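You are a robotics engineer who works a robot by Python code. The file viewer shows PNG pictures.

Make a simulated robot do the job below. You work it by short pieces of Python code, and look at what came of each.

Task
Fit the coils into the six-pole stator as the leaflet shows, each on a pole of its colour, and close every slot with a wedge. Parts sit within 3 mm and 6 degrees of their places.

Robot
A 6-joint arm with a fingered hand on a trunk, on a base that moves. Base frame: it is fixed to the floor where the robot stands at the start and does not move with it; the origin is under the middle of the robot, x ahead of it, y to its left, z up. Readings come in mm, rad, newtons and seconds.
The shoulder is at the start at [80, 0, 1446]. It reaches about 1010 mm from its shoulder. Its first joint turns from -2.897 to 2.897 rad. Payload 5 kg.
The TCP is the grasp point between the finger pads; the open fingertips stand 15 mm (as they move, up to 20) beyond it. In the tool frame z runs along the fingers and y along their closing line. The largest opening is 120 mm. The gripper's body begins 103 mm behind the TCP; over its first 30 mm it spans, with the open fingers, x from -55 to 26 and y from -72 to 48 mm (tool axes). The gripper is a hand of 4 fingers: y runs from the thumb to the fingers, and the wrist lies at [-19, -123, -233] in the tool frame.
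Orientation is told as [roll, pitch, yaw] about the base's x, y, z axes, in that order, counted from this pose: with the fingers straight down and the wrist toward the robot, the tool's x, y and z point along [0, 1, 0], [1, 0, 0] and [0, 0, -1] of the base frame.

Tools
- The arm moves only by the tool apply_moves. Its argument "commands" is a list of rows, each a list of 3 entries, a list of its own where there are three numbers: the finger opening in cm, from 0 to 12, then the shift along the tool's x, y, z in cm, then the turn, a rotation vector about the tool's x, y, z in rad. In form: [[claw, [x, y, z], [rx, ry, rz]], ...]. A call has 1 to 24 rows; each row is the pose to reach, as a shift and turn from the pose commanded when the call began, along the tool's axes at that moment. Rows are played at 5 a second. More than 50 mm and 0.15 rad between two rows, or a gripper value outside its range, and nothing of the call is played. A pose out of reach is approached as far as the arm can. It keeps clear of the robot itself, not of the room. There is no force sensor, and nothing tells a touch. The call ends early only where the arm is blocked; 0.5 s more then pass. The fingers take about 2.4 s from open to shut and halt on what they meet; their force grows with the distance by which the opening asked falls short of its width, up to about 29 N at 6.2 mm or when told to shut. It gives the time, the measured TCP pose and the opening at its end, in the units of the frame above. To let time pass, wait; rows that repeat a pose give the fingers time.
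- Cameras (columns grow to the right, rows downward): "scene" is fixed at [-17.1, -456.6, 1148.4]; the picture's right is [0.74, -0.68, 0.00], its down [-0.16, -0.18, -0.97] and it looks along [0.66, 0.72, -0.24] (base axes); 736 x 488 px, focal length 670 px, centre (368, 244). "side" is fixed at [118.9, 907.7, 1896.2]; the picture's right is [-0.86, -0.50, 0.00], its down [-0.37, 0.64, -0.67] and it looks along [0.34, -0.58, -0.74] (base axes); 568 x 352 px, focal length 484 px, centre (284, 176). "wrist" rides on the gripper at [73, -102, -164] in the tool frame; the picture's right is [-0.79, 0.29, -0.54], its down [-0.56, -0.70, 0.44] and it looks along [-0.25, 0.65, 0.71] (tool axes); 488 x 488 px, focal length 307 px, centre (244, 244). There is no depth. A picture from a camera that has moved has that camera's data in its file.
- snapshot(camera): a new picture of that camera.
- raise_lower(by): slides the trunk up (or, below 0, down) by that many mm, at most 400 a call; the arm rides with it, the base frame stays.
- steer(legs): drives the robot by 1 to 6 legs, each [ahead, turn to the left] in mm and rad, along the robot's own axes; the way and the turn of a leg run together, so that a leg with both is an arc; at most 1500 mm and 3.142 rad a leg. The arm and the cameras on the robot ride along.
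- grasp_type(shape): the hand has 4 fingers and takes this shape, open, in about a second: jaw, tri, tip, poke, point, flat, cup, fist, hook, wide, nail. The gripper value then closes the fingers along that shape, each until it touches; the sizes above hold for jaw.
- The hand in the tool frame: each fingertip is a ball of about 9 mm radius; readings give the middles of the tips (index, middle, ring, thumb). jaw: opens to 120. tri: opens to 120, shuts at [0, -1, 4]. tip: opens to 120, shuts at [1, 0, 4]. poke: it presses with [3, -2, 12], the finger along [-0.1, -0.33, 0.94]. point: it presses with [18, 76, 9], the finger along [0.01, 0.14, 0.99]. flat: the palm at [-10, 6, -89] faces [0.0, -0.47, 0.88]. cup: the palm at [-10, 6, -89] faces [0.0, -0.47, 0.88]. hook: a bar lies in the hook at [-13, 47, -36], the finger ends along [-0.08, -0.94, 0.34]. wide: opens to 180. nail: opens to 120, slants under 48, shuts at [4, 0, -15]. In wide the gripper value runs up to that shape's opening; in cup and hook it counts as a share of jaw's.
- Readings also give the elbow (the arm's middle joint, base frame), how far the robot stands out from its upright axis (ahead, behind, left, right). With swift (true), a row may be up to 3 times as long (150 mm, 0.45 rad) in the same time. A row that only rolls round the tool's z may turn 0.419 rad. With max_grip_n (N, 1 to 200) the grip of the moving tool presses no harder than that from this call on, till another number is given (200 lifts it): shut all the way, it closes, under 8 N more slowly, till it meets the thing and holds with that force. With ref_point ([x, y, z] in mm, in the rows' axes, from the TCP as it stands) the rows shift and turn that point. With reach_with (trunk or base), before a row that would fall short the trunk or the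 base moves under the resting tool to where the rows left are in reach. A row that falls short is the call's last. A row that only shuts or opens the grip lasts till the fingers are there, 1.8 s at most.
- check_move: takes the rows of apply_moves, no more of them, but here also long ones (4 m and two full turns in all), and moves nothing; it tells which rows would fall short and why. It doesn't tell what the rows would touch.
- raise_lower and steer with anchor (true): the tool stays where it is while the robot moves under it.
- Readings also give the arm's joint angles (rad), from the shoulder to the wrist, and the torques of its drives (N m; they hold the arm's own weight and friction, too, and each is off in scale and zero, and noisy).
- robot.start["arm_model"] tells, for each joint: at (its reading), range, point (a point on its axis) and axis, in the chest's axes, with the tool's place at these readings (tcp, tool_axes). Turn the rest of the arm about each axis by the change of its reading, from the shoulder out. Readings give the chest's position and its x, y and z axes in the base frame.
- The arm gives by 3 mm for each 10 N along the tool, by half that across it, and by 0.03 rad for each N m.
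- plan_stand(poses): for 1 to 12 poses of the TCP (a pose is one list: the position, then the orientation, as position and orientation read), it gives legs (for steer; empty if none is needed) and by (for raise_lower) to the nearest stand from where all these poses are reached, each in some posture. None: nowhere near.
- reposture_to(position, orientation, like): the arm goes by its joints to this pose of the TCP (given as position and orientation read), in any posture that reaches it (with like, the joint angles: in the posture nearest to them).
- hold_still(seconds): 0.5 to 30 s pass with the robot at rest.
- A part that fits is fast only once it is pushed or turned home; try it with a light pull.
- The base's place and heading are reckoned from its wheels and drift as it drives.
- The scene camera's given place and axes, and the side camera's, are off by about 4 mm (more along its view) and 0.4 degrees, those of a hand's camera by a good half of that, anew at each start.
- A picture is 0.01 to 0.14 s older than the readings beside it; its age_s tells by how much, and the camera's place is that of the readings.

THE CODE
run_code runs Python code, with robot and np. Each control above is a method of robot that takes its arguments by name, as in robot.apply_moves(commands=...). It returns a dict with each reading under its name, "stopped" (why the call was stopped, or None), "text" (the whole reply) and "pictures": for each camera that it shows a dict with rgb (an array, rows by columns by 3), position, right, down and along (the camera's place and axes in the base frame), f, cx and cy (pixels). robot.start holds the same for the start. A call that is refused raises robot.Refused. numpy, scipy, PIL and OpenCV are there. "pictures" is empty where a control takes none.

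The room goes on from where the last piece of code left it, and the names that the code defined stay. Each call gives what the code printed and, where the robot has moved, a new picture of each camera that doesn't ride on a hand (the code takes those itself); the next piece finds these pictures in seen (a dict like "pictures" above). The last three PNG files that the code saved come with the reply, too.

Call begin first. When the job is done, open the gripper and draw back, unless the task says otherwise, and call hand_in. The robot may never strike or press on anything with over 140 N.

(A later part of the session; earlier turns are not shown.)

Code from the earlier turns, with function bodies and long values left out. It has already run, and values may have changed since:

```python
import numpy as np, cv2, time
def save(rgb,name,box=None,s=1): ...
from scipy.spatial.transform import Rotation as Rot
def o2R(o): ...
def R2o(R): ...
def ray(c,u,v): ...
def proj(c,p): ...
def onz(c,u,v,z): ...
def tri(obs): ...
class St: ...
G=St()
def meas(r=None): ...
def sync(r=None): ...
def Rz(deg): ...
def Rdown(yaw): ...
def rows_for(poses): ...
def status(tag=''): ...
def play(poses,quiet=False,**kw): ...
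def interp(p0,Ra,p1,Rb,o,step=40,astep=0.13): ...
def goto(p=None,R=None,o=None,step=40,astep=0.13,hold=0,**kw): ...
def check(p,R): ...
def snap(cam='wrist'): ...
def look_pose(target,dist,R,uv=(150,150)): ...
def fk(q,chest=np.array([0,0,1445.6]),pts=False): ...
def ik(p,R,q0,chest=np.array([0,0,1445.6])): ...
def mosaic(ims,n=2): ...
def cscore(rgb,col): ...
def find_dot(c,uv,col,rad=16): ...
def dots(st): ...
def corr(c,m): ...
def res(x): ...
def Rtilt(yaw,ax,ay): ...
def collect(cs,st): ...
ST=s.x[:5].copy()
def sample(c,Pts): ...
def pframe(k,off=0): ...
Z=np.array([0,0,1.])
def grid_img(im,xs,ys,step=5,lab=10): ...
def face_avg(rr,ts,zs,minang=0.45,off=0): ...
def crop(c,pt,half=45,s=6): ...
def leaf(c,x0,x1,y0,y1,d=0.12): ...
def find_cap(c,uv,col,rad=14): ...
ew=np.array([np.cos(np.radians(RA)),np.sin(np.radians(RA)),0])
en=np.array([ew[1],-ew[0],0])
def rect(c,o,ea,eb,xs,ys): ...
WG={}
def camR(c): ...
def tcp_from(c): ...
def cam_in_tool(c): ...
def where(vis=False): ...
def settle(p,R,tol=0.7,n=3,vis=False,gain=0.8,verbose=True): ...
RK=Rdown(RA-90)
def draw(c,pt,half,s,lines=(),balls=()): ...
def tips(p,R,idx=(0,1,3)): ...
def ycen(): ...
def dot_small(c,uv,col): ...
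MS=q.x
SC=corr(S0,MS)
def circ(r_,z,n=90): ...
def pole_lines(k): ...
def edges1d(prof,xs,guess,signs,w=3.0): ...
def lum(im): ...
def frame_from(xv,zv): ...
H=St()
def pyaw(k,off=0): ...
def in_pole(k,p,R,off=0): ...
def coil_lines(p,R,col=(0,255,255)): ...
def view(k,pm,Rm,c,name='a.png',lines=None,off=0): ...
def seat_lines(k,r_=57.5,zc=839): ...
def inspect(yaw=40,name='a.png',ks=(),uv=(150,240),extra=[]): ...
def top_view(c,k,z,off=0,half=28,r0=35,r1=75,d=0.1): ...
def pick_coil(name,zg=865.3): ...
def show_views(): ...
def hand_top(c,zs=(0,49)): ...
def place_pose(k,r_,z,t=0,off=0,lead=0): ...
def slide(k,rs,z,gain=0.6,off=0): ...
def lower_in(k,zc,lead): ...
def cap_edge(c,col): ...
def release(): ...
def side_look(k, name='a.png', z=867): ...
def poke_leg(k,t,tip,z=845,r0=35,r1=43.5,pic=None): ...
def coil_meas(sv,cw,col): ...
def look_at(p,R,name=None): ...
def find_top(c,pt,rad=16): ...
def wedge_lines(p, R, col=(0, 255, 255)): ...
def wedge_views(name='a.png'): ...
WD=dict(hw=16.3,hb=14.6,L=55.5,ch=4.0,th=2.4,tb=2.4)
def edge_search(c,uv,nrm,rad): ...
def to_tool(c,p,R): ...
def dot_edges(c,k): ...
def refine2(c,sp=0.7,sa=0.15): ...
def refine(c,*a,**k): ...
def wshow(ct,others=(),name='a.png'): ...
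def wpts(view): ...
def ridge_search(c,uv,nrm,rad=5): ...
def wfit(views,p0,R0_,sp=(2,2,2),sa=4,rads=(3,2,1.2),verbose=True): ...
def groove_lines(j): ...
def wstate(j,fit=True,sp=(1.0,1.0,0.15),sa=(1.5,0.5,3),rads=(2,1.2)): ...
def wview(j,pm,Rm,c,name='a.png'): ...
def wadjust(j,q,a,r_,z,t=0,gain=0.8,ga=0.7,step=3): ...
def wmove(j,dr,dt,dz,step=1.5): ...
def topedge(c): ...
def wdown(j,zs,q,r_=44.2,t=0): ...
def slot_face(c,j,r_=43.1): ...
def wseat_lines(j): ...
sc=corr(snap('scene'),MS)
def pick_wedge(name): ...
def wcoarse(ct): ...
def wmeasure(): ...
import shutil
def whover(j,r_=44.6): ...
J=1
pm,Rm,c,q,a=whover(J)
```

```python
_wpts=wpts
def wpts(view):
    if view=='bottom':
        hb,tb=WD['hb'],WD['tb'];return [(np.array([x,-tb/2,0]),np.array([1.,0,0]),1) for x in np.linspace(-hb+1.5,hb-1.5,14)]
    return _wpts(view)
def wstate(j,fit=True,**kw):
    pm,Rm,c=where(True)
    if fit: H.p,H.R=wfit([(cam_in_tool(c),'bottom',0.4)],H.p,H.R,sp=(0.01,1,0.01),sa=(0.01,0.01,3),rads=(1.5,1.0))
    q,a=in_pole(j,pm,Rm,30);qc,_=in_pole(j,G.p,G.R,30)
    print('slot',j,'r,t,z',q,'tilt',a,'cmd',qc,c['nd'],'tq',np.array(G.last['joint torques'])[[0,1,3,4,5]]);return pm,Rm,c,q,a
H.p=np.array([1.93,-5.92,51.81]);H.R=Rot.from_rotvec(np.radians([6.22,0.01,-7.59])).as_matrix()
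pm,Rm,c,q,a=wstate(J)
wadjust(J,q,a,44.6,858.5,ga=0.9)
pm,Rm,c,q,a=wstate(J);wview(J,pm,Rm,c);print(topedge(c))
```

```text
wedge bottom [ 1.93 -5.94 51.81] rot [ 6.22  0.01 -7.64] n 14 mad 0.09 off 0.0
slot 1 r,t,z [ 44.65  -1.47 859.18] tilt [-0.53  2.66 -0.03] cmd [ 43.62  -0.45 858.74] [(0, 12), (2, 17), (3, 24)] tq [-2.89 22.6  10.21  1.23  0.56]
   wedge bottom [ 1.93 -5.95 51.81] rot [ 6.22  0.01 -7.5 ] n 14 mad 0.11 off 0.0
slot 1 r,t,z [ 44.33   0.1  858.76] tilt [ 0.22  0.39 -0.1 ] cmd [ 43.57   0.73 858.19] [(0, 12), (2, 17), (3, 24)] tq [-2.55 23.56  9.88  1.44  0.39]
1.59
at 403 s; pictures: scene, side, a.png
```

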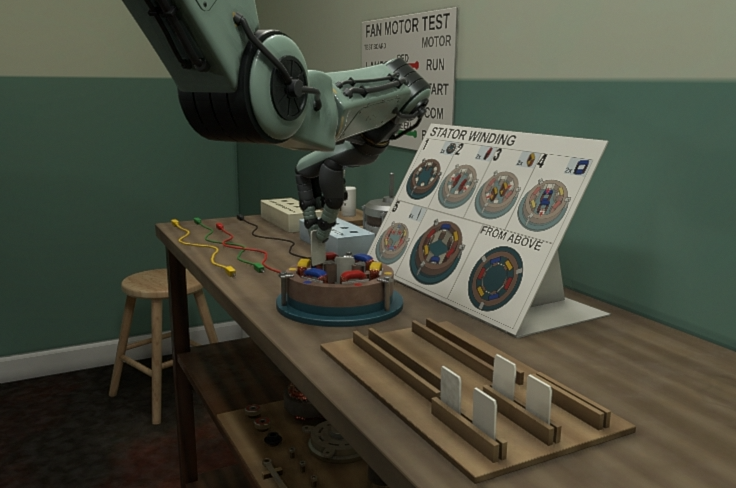

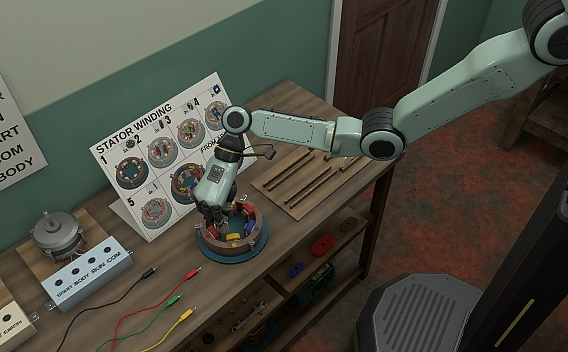

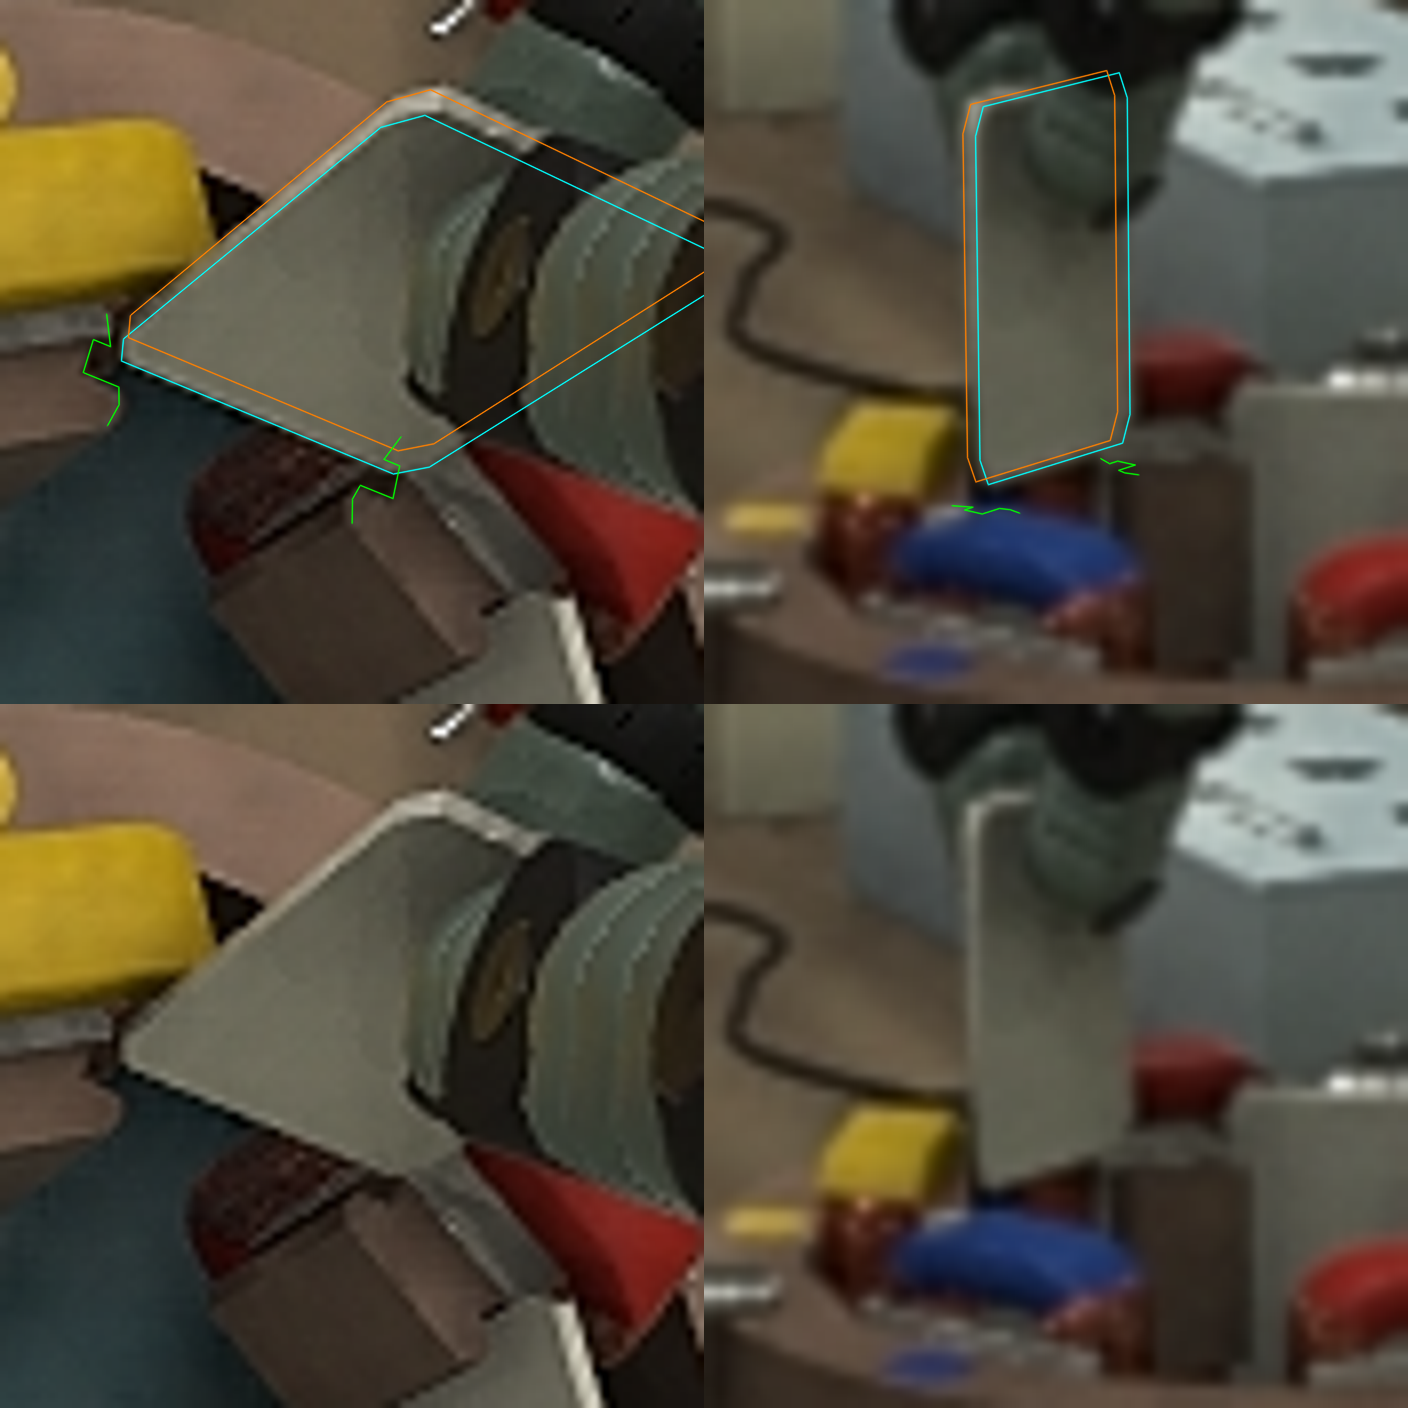

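```python
def wenter(j,q,c):
    t0=topedge(c)
    for r_,z in ((44.6,856.2),(44.4,853.8),(44.1,851.3),(44.2,848)):
        wmove(j,0.6*(r_-q[0]),0.5*(0-q[1]),z-q[2]);pm,Rm,c,q,a=wstate(j,fit=False);t1=topedge(c);print('   top',round(t1-t0,2))
        if abs(t1-t0)>0.6: print('SHIFT');wview(j,pm,Rm,c);return False,q
    wview(j,pm,Rm,c);return True,q
ok,q=wenter(J,q,c)
```

```text
slot 1 r,t,z [ 44.92  -0.05 856.52] tilt [ 0.13  0.47 -0.11] cmd [ 43.73   0.68 855.63] [(0, 12), (2, 17), (3, 24)] tq [-2.51 23.7   9.98  1.34  0.51]
   top -0.01
slot 1 r,t,z [ 44.52   0.15 853.27] tilt [ 0.16  0.49 -0.08] cmd [ 43.42   0.7  852.91] [(0, 12), (2, 17), (3, 24)] tq [-3.01 22.66 10.35  1.29  0.54]
   top 0.01
slot 1 r,t,z [ 43.8   -0.49 851.86] tilt [ 0.1   0.47 -0.12] cmd [ 43.17   0.63 850.94] [(0, 12), (2, 17), (3, 24)] tq [-2.85 23.55  9.97  1.35  0.53]
   top 0.01
slot 1 r,t,z [ 44.13   0.91 847.69] tilt [ 0.26  0.47 -0.07] cmd [ 43.41   0.87 847.08] [(0, 10), (2, 17), (3, 24)] tq [-2.79 23.04 10.2   1.33  0.51]
   top -0.09
at 406 s; pictures: scene, side, a.png
```

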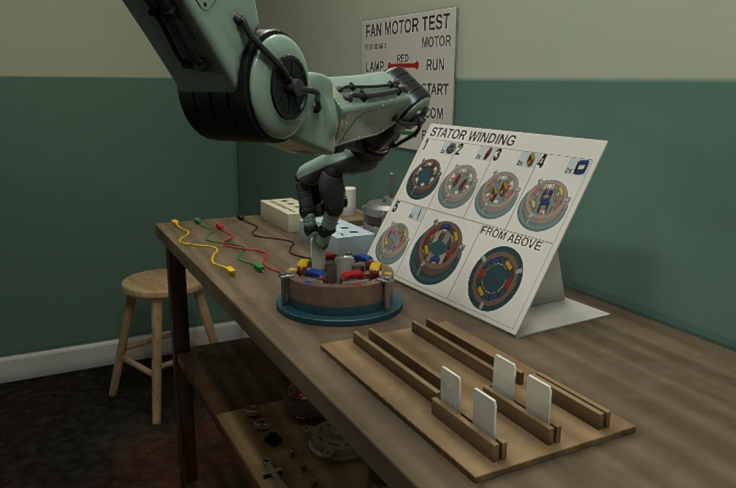

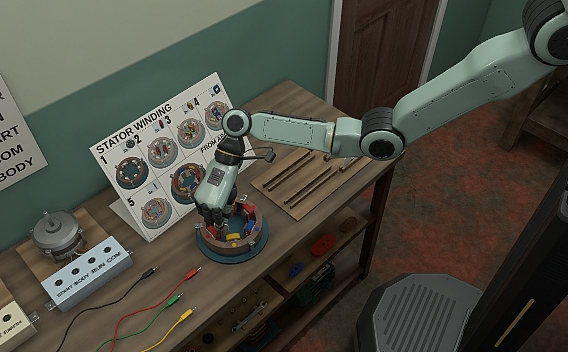

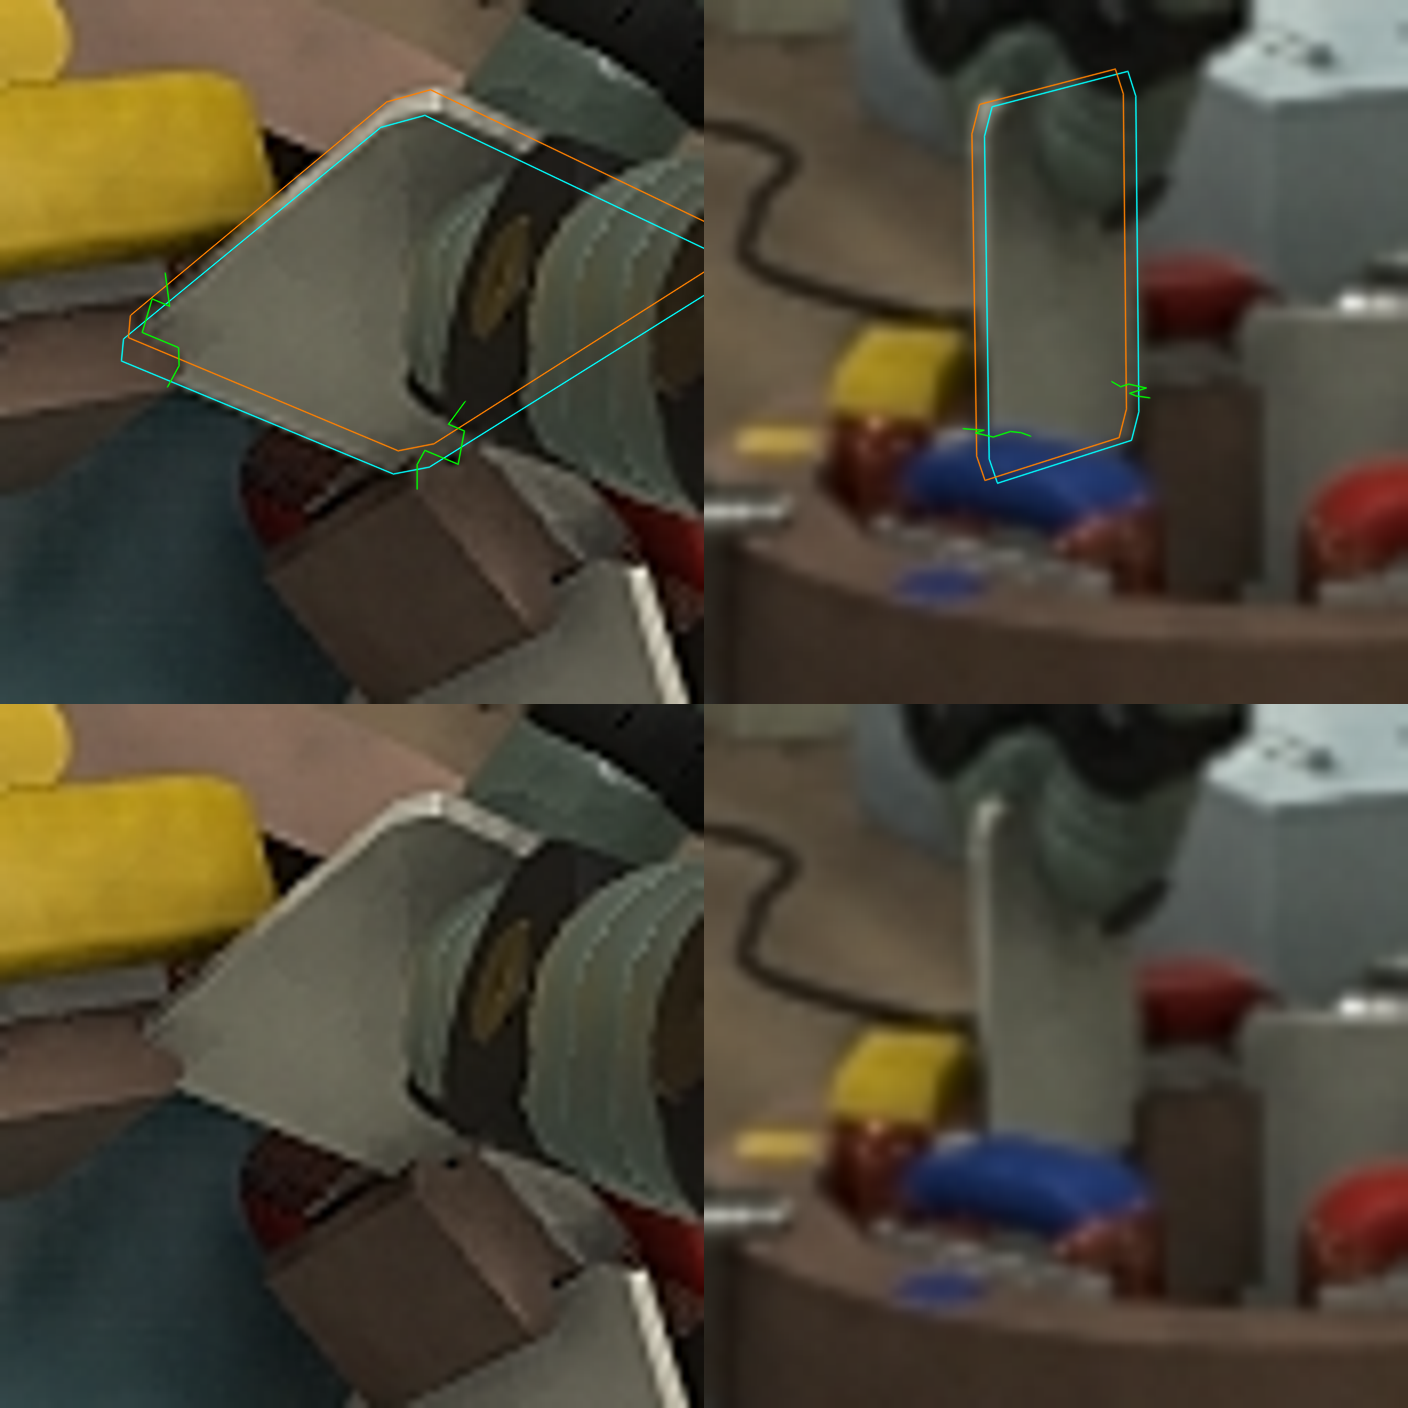

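```python
DONE=[0]
def wfinish(j,q,zend=820.5):
    pm,Rm,c,q,a=wdown(j,[839,829,zend],q)
    a1=crop(c,pm+Rm@(H.p*0.5),44,6)
    play([(G.p,G.R,o_) for o_ in (5,5,8,8,8,8)],quiet=True)
    pm,Rm,c=where(True);a2=crop(c,pm+Rm@(H.p*0.5),44,6)
    goto(G.p+Z*20,step=8,quiet=True);G.open=22;DONE.append(j)
    return np.hstack([a1,a2])
im=wfinish(J,q);save(im,'c.png')
c=inspect(70,name='b.png',extra=sum([wseat_lines(j) for j in DONE],[]))
save(np.hstack([slot_face(c,0),slot_face(c,1)]),'a.png')
```

```text
slot 1 r,t,z [ 43.92  -0.27 838.51] tilt [ 0.25  0.53 -0.1 ] cmd [ 43.44   0.51 838.39] [(0, 10), (2, 17), (3, 24)] tq [-2.96 23.41 10.32  1.35  0.41]
   top edge 1.66 [2.8, 6.3, 5.0] [-0.2, -9.2, 3.4]
slot 1 r,t,z [ 44.52  -0.35 829.51] tilt [ 0.09  0.44 -0.14] cmd [ 43.55   0.61 828.88] [(0, 10), (2, 17), (3, 24)] tq [-3.74 22.26 10.    1.49  0.37]
   top edge 1.62 [2.8, 6.3, 5.0] [-0.2, -9.2, 3.4]
slot 1 r,t,z [ 43.68  -0.15 820.83] tilt [ 0.16  0.52 -0.08] cmd [ 43.43   0.75 819.87] [(0, 8), (2, 15), (3, 24)] tq [-3.24 22.48 10.04  1.45  0.42]
   top edge 1.62 [2.8, 6.3, 5.0] [-0.2, -9.2, 3.4]
at 415 s; pictures: scene, side, c.png, b.png, a.png
```

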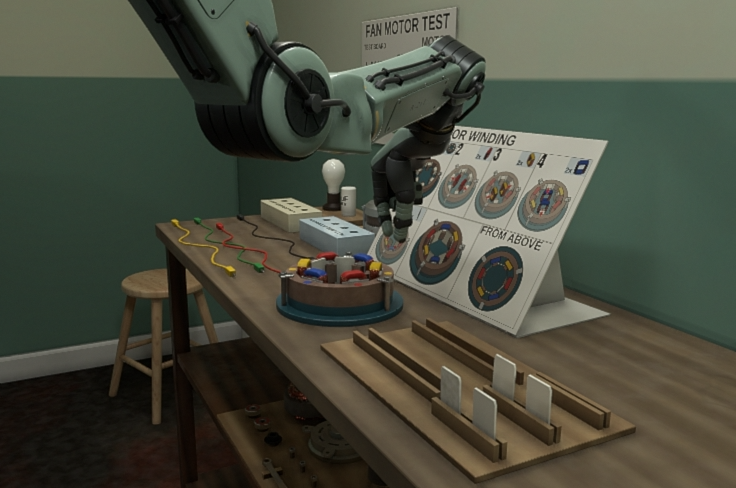

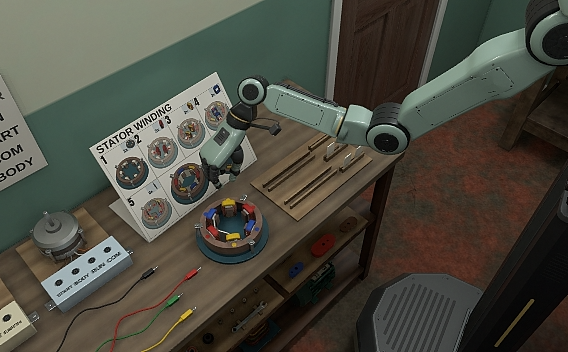

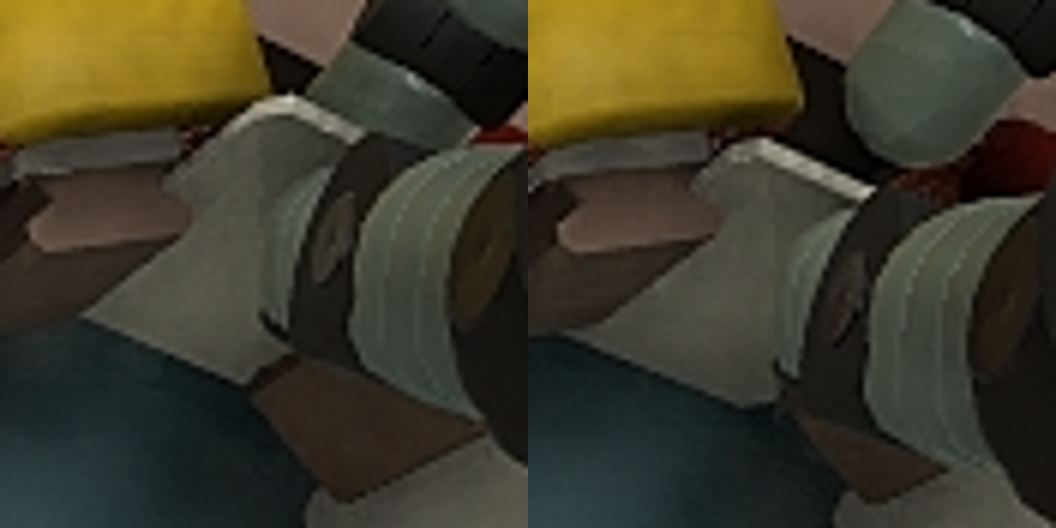

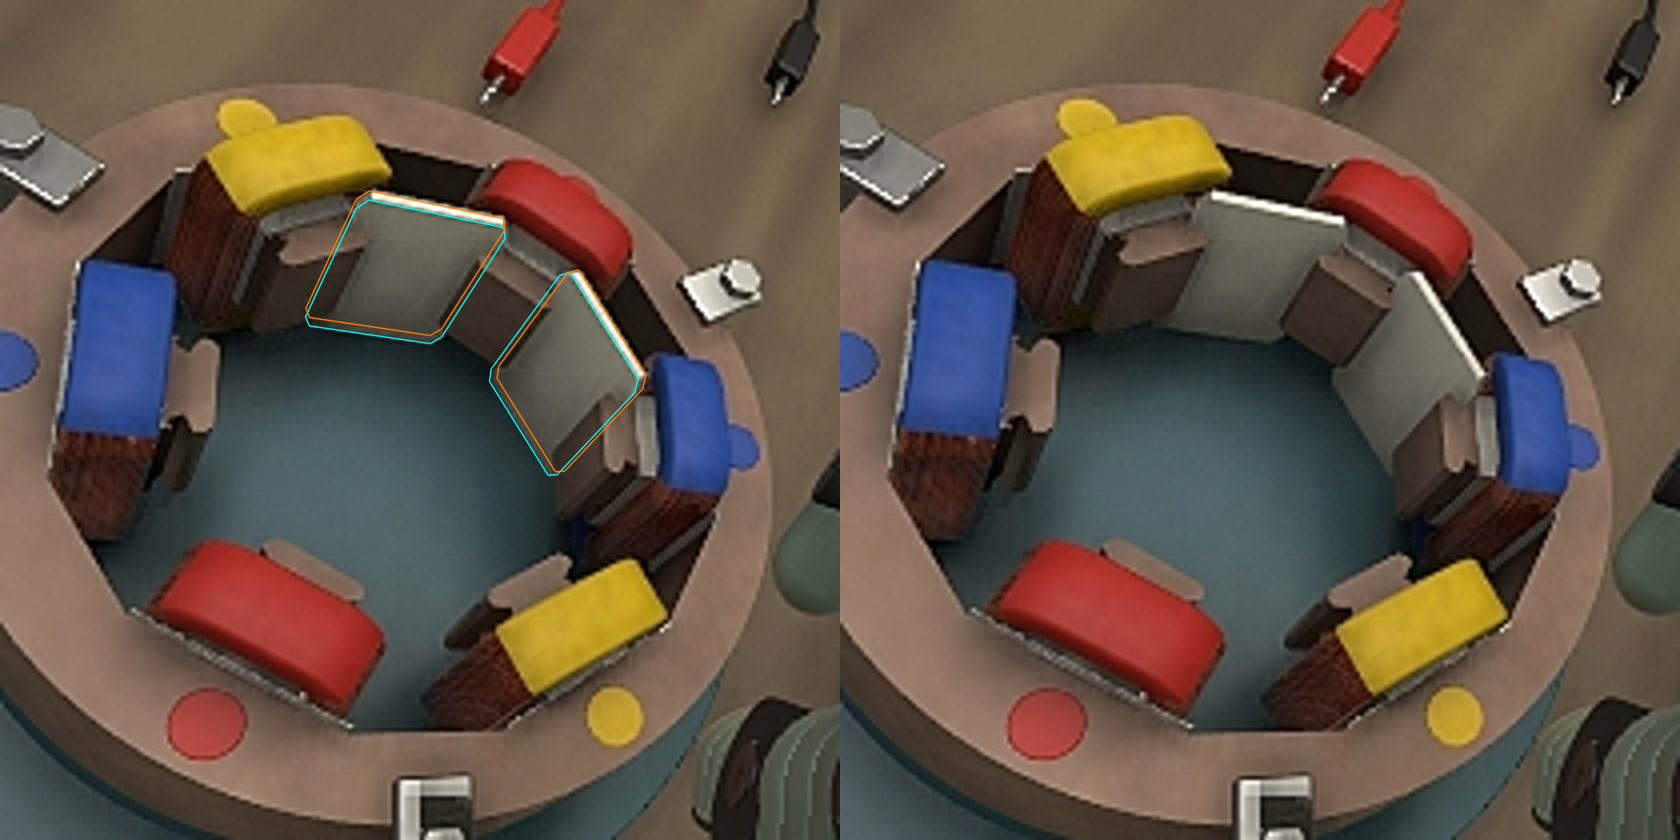

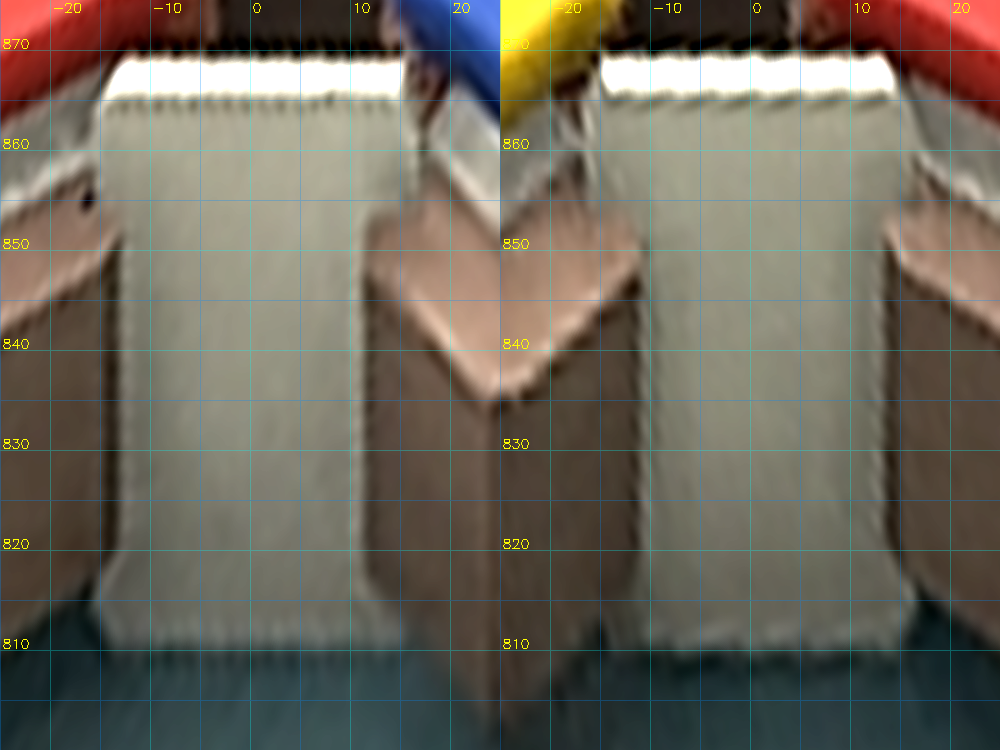

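```python
def fetch(name,j):
    c=pick_wedge(name);ct=cam_in_tool(c)
    H.p,H.R=wcoarse(ct);H.p,H.R=wfit([(ct,'bottom',0.4)],H.p,H.R,sp=(0.01,1,0.01),sa=(0.01,0.01,3),rads=(2,1.2))
    vs=wmeasure();shutil.copy('a.png','b.png')
    return whover(j)
J=5
pm,Rm,c,q,a=fetch('w3',J)
```

```text
err [ 0.37 -0.92  0.78]
0.0 [[3.0, 7.6, 5.0], [-10.7, -3.0, -68.4], [-32.5, -4.9, -77.7], [0.2, -9.9, 3.1]]
coarse (np.float64(383.98806469413023), np.float64(3.0), 0, np.float64(-8.0), np.float64(1.0), -0.7)
   wedge bottom [ 0.82 -3.18 53.23] rot [ 3.   -0.   -7.92] n 14 mad 0.12 off 0.0
[(0, 16), (2, 24), (3, 24), (5, 14)]
[(1, 12), (2, 24), (3, 24), (4, 21)]
   wedge bottom [ 0.47 -4.42 52.43] rot [ 4.52 -0.31 -7.93] n 30 mad 0.14 off 0.02
   wedge bottom [ 0.18 -4.21 52.34] rot [ 4.22 -0.84 -7.17] n 60 mad 0.22 off 0.07
   wedge bottom [ 0.18 -4.41 52.34] rot [ 4.22 -0.85 -6.98] n 14 mad 0.08 off 0.0
slot 5 r,t,z [ 44.02   0.96 860.93] tilt [ 0.06 -0.05 -0.23] cmd [ 44.39   0.03 860.98] [(0, 16), (1, 24), (4, 12)] tq [-2.77 20.76 10.72 -1.32  0.93]
   wedge bottom [ 0.18 -4.42 52.34] rot [ 4.22 -0.85 -6.94] n 14 mad 0.11 off 0.0
slot 5 r,t,z [ 44.95   0.73 859.81] tilt [ 0.11 -0.08 -0.24] cmd [ 44.85  -0.74 858.88] [(0, 16), (1, 24), (4, 12)] tq [-2.76 21.15 10.21 -1.34  0.95]
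   wedge bottom [ 0.18 -4.41 52.34] rot [ 4.22 -0.85 -6.99] n 14 mad 0.11 off 0.0
slot 5 r,t,z [ 44.39  -0.13 859.44] tilt [ 0.07 -0.19  0.33] cmd [ 44.62  -1.26 858.53] [(0, 16), (1, 24), (4, 12)] tq [-2.57 20.99 10.56 -1.24  0.97]
top 1.82
at 435 s; pictures: scene, side, c.png, b.png, a.png
```

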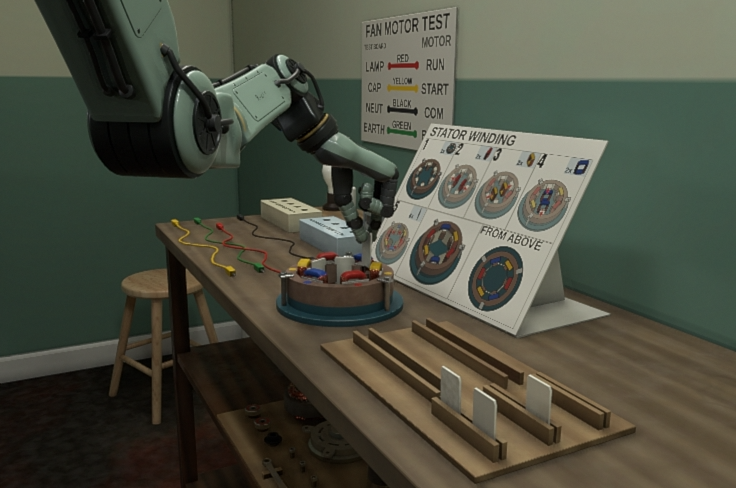

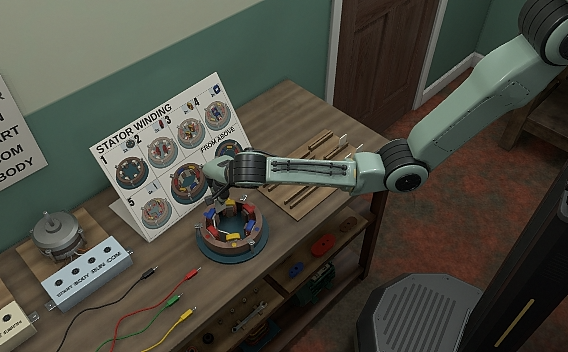

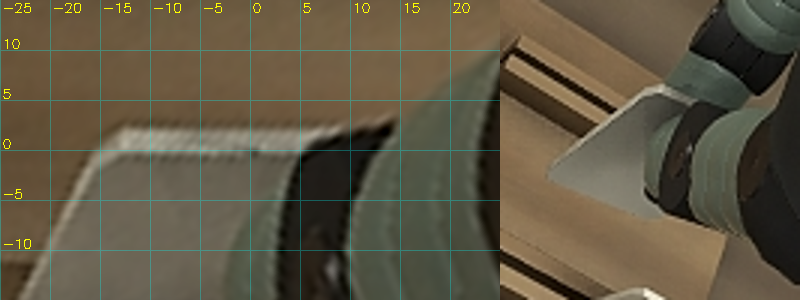

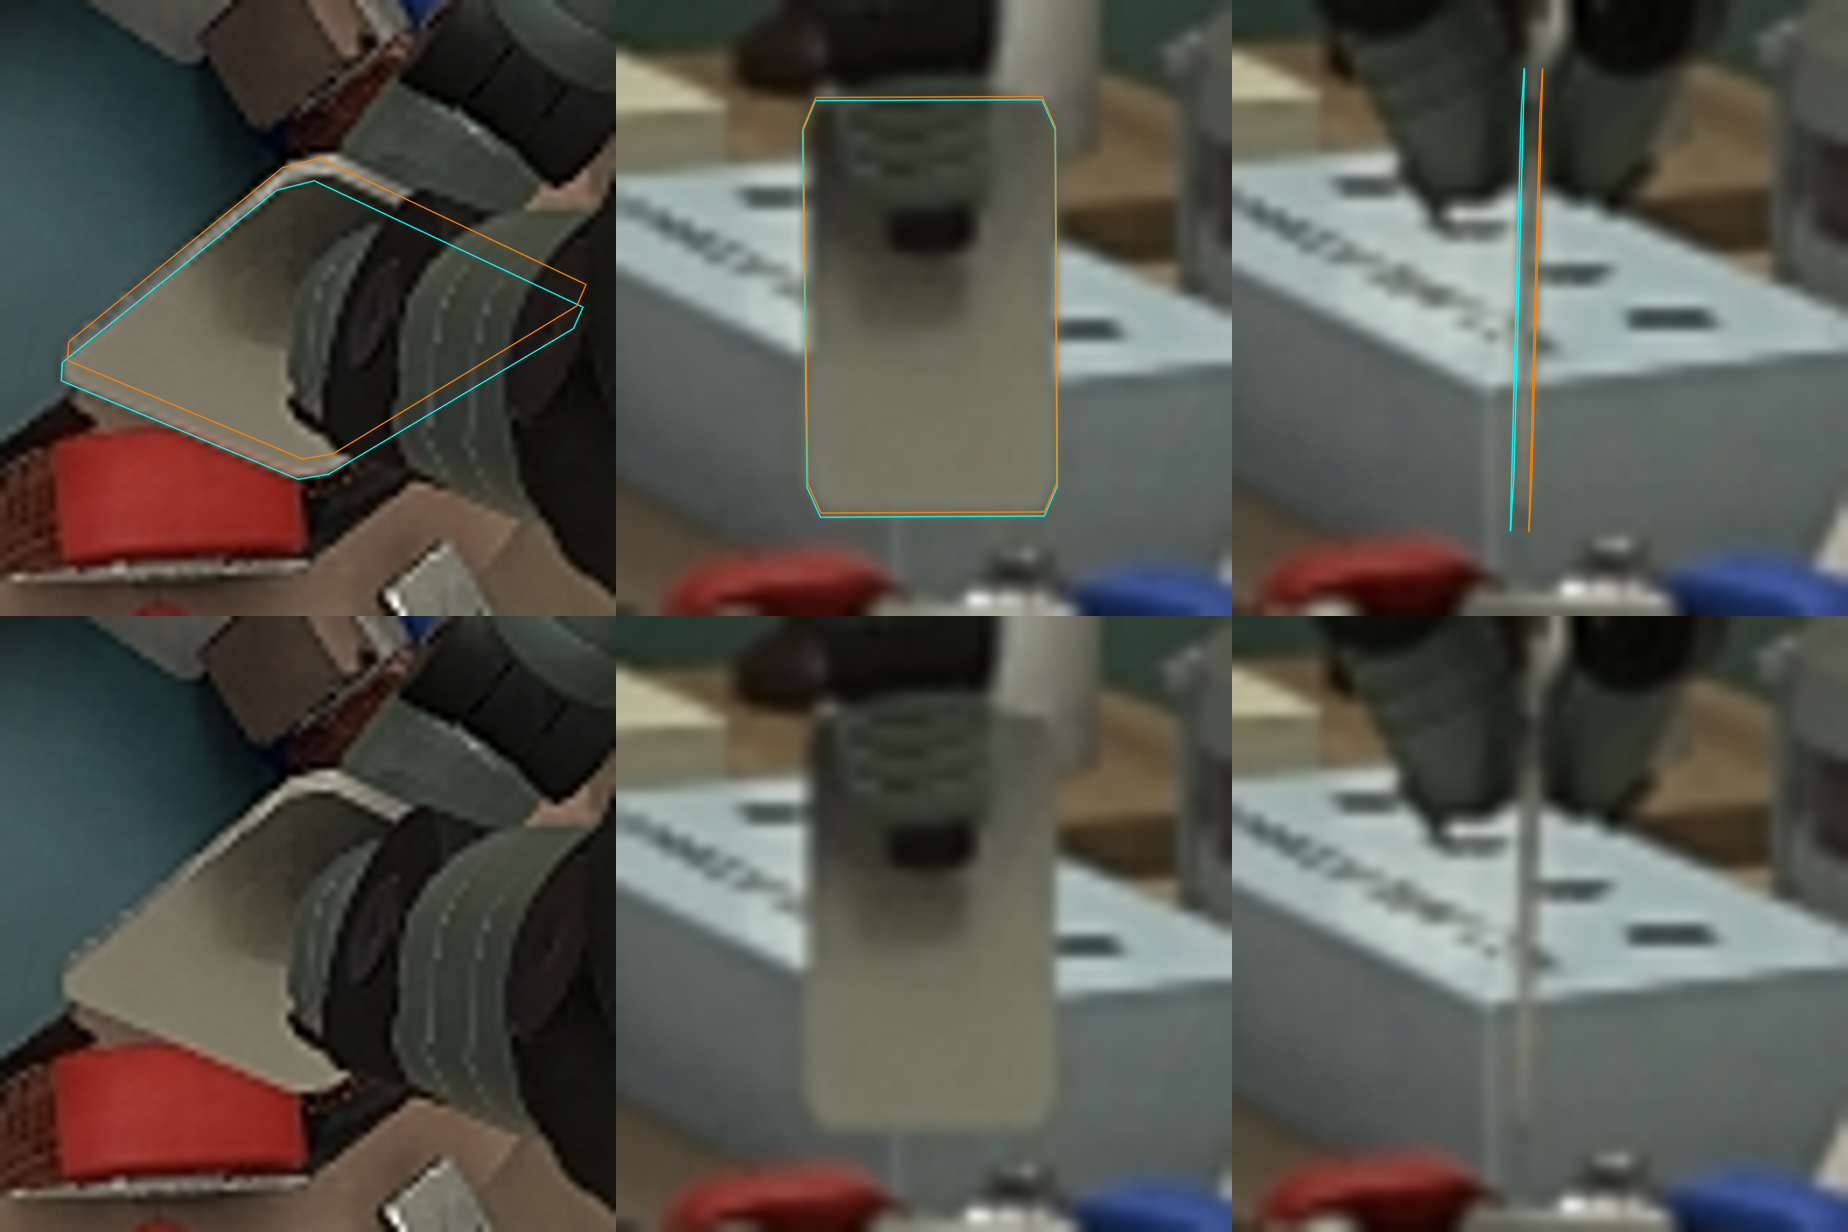

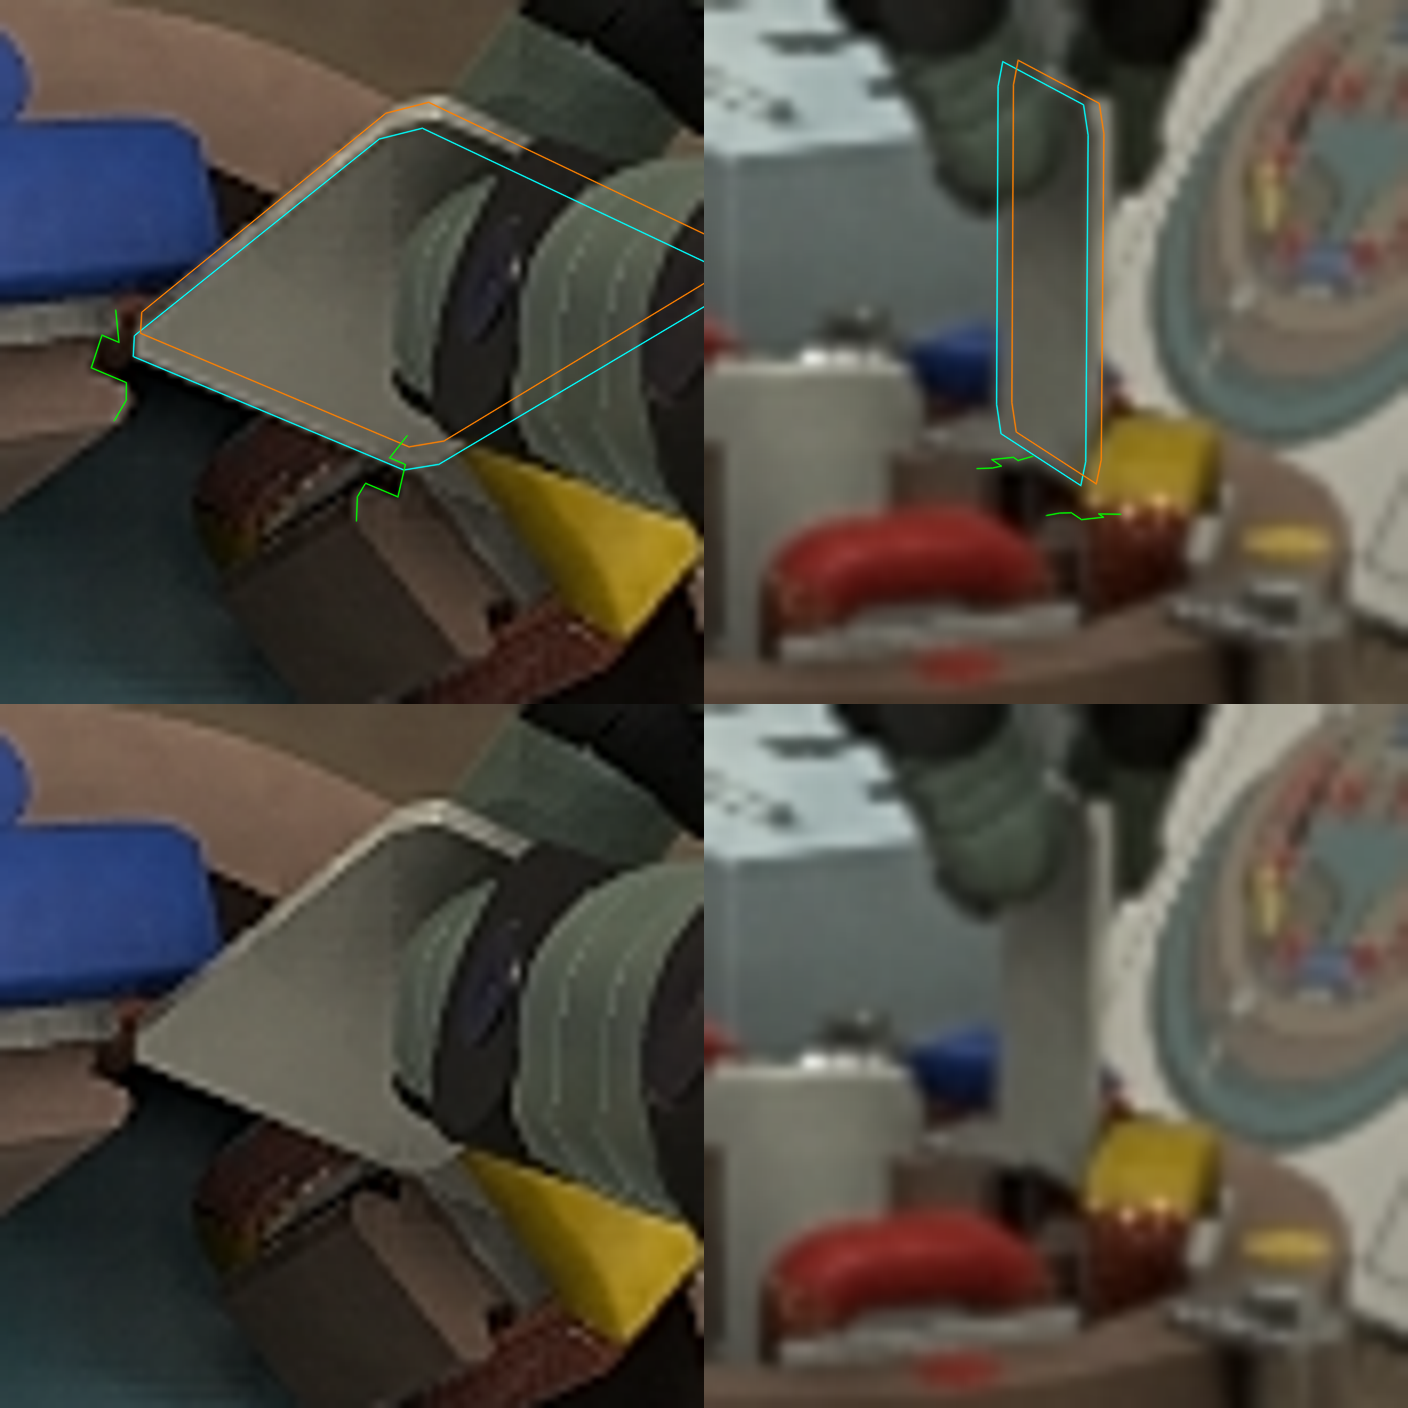

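```python
ok,q=wenter(J,q,c)
```

```text
slot 5 r,t,z [ 44.63   0.23 855.62] tilt [ 0.08 -0.15  0.3 ] cmd [ 44.75  -1.19 855.29] [(0, 16), (1, 24), (4, 12)] tq [-2.62 20.83 10.43 -1.35  0.93]
   top 0.01
slot 5 r,t,z [ 44.32  -0.17 853.78] tilt [ 0.06 -0.13  0.26] cmd [ 44.61  -1.31 853.47] [(0, 16), (1, 24), (4, 12)] tq [-2.7  20.44 10.48 -1.3   0.8 ]
   top 0.01
slot 5 r,t,z [ 44.15  -0.3  851.34] tilt [ 0.13 -0.11  0.29] cmd [ 44.48  -1.22 850.99] [(0, 16), (1, 24), (4, 12)] tq [-2.8  21.38 10.31 -1.39  0.96]
   top -0.03
slot 5 r,t,z [ 44.18   0.09 847.71] tilt [ 0.08 -0.15  0.27] cmd [ 44.51  -1.07 847.64] [(0, 16), (1, 24), (4, 12)] tq [-2.73 21.4  10.47 -1.41  0.96]
   top -0.03
at 439 s; pictures: scene, side, a.png
```

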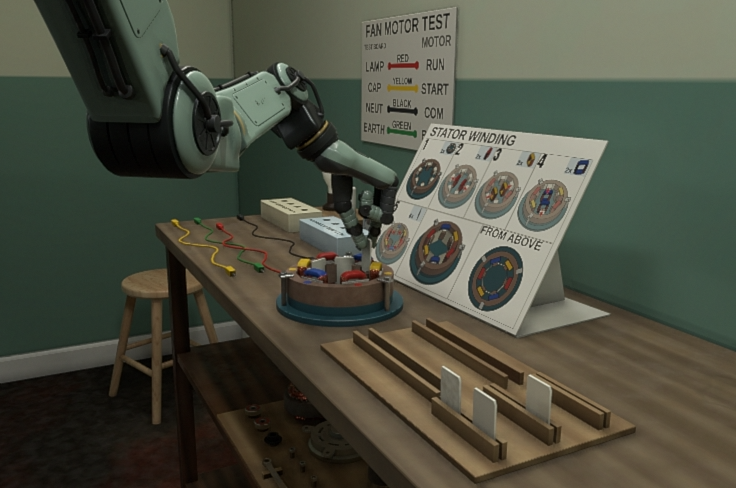

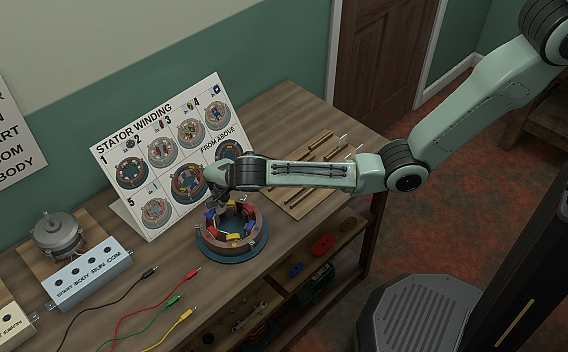

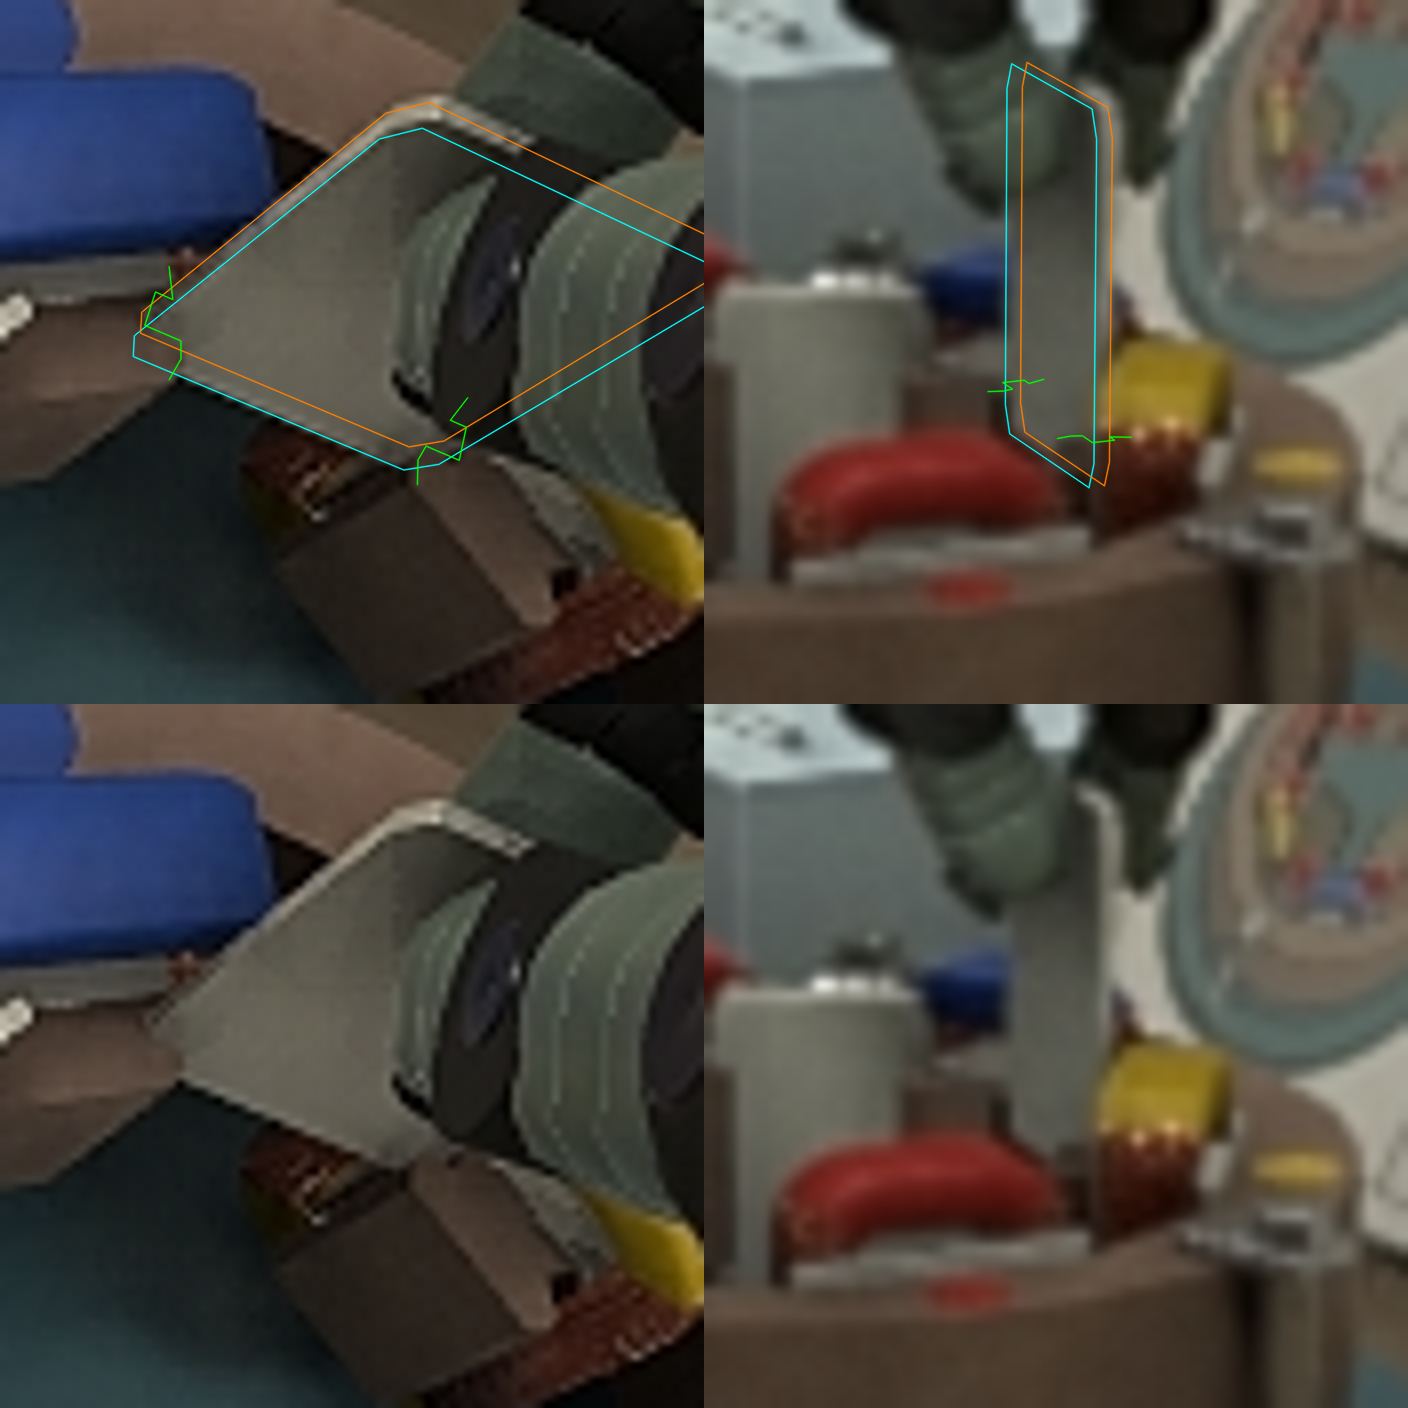

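```python
im=wfinish(J,q,821)
c=inspect(-10,name='d.png',extra=sum([wseat_lines(j) for j in DONE],[]))
keep=np.hstack([slot_face(c,5),slot_face(c,0),cv2.resize(crop(c,[ST[0],ST[1],850],105,4),(750,750))])
def whover(j,r_=44.6):
    p,R=place_pose(j,r_,892,off=30);goto(p,R,quiet=True)
    p,R=place_pose(j,r_,869,off=30);goto(p,R,step=10,hold=1,quiet=True)
    pm,Rm,c,q,a=wstate(j)
    wadjust(j,q,a,r_,862);pm,Rm,c,q,a=wstate(j,fit=False)
    wadjust(j,q,a,r_,858.3,ga=0.3);pm,Rm,c,q,a=wstate(j,fit=False)
    if abs(q[0]-r_)>0.5 or abs(q[1])>0.7 or abs(a[2])>0.7:
        wadjust(j,q,a,r_,q[2]-0.5,gain=0.7);pm,Rm,c,q,a=wstate(j,fit=False)
    wview(j,pm,Rm,c);print('top',topedge(c));return pm,Rm,c,q,a
J=3
pm,Rm,c,q,a=fetch('w4',J)
save(keep,'c.png')
```

```text
slot 5 r,t,z [ 44.1    0.22 839.43] tilt [ 0.09 -0.17  0.28] cmd [ 44.52  -1.11 838.93] [(0, 16), (1, 24), (4, 11)] tq [-2.55 20.49 10.59 -1.3   0.75]
   top edge 1.8 [3.0, 7.6, 5.0] [0.5, -8.5, 3.3]
slot 5 r,t,z [ 44.34  -0.4  828.93] tilt [ 0.04 -0.15  0.27] cmd [ 44.56  -1.19 828.5 ] [(0, 16), (1, 24), (4, 10)] tq [-2.99 21.25 10.36 -1.43  0.86]
   top edge 2.09 [3.0, 7.6, 5.0] [0.5, -8.5, 3.3]
slot 5 r,t,z [ 44.06  -0.03 820.92] tilt [-0.   -0.15  0.25] cmd [ 44.5   -1.04 820.57] [(0, 15), (1, 24), (4, 10)] tq [-2.6  20.91 10.87 -1.45  0.89]
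   top edge 1.93 [3.0, 7.6, 5.0] [0.5, -8.5, 3.3]
err [-1.25 -0.59 -0.08]
0.1 [[3.1, 7.5, 4.1], [-12.3, -2.8, -69.4], [-33.0, -4.5, -77.3], [-0.4, -7.9, 2.7]]
coarse (np.float64(414.2223695869206), np.float64(3.0), -2, np.float64(-8.0), np.float64(0.0), 0.7)
   wedge bottom [-1.89 -2.31 53.2 ] rot [ 3.   -1.99 -8.23] n 14 mad 0.17 off 0.0
[(0, 15), (2, 24), (3, 24), (5, 13)]
[(1, 12), (2, 24), (3, 24), (4, 24)]
   wedge bottom [ 1.02 -4.03 51.51] rot [ 4.76 -0.97 -8.16] n 30 mad 0.23 off 0.02
   wedge bottom [ 0.94 -3.79 51.42] rot [ 4.7  -1.2  -7.84] n 60 mad 0.26 off 0.15
   wedge bottom [ 0.94 -3.71 51.42] rot [ 4.7  -1.22 -7.43] n 14 mad 0.04 off 0.0
slot 3 r,t,z [ 44.2   -0.54 868.45] tilt [ 0.03 -0.05 -0.6 ] cmd [ 44.52   0.01 869.01] [(1, 13), (2, 24), (3, 24), (4, 22)] tq [-3.11 14.58 11.3   0.15  1.59]
slot 3 r,t,z [ 43.8    0.28 864.35] tilt [ 0.04  0.03 -0.09] cmd [ 44.85   0.44 863.85] [(1, 12), (2, 24), (3, 24), (4, 22)] tq [-2.48 14.79 10.94  0.28  1.6 ]
slot 3 r,t,z [ 44.85  -0.62 859.28] tilt [ 0.03 -0.01 -0.08] cmd [ 45.49   0.22 859.01] [(1, 12), (2, 24), (3, 24), (4, 22)] tq [-2.86 14.83 11.09  0.17  1.61]
top 0.36
at 466 s; pictures: scene, side, b.png, a.png, c.png
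```

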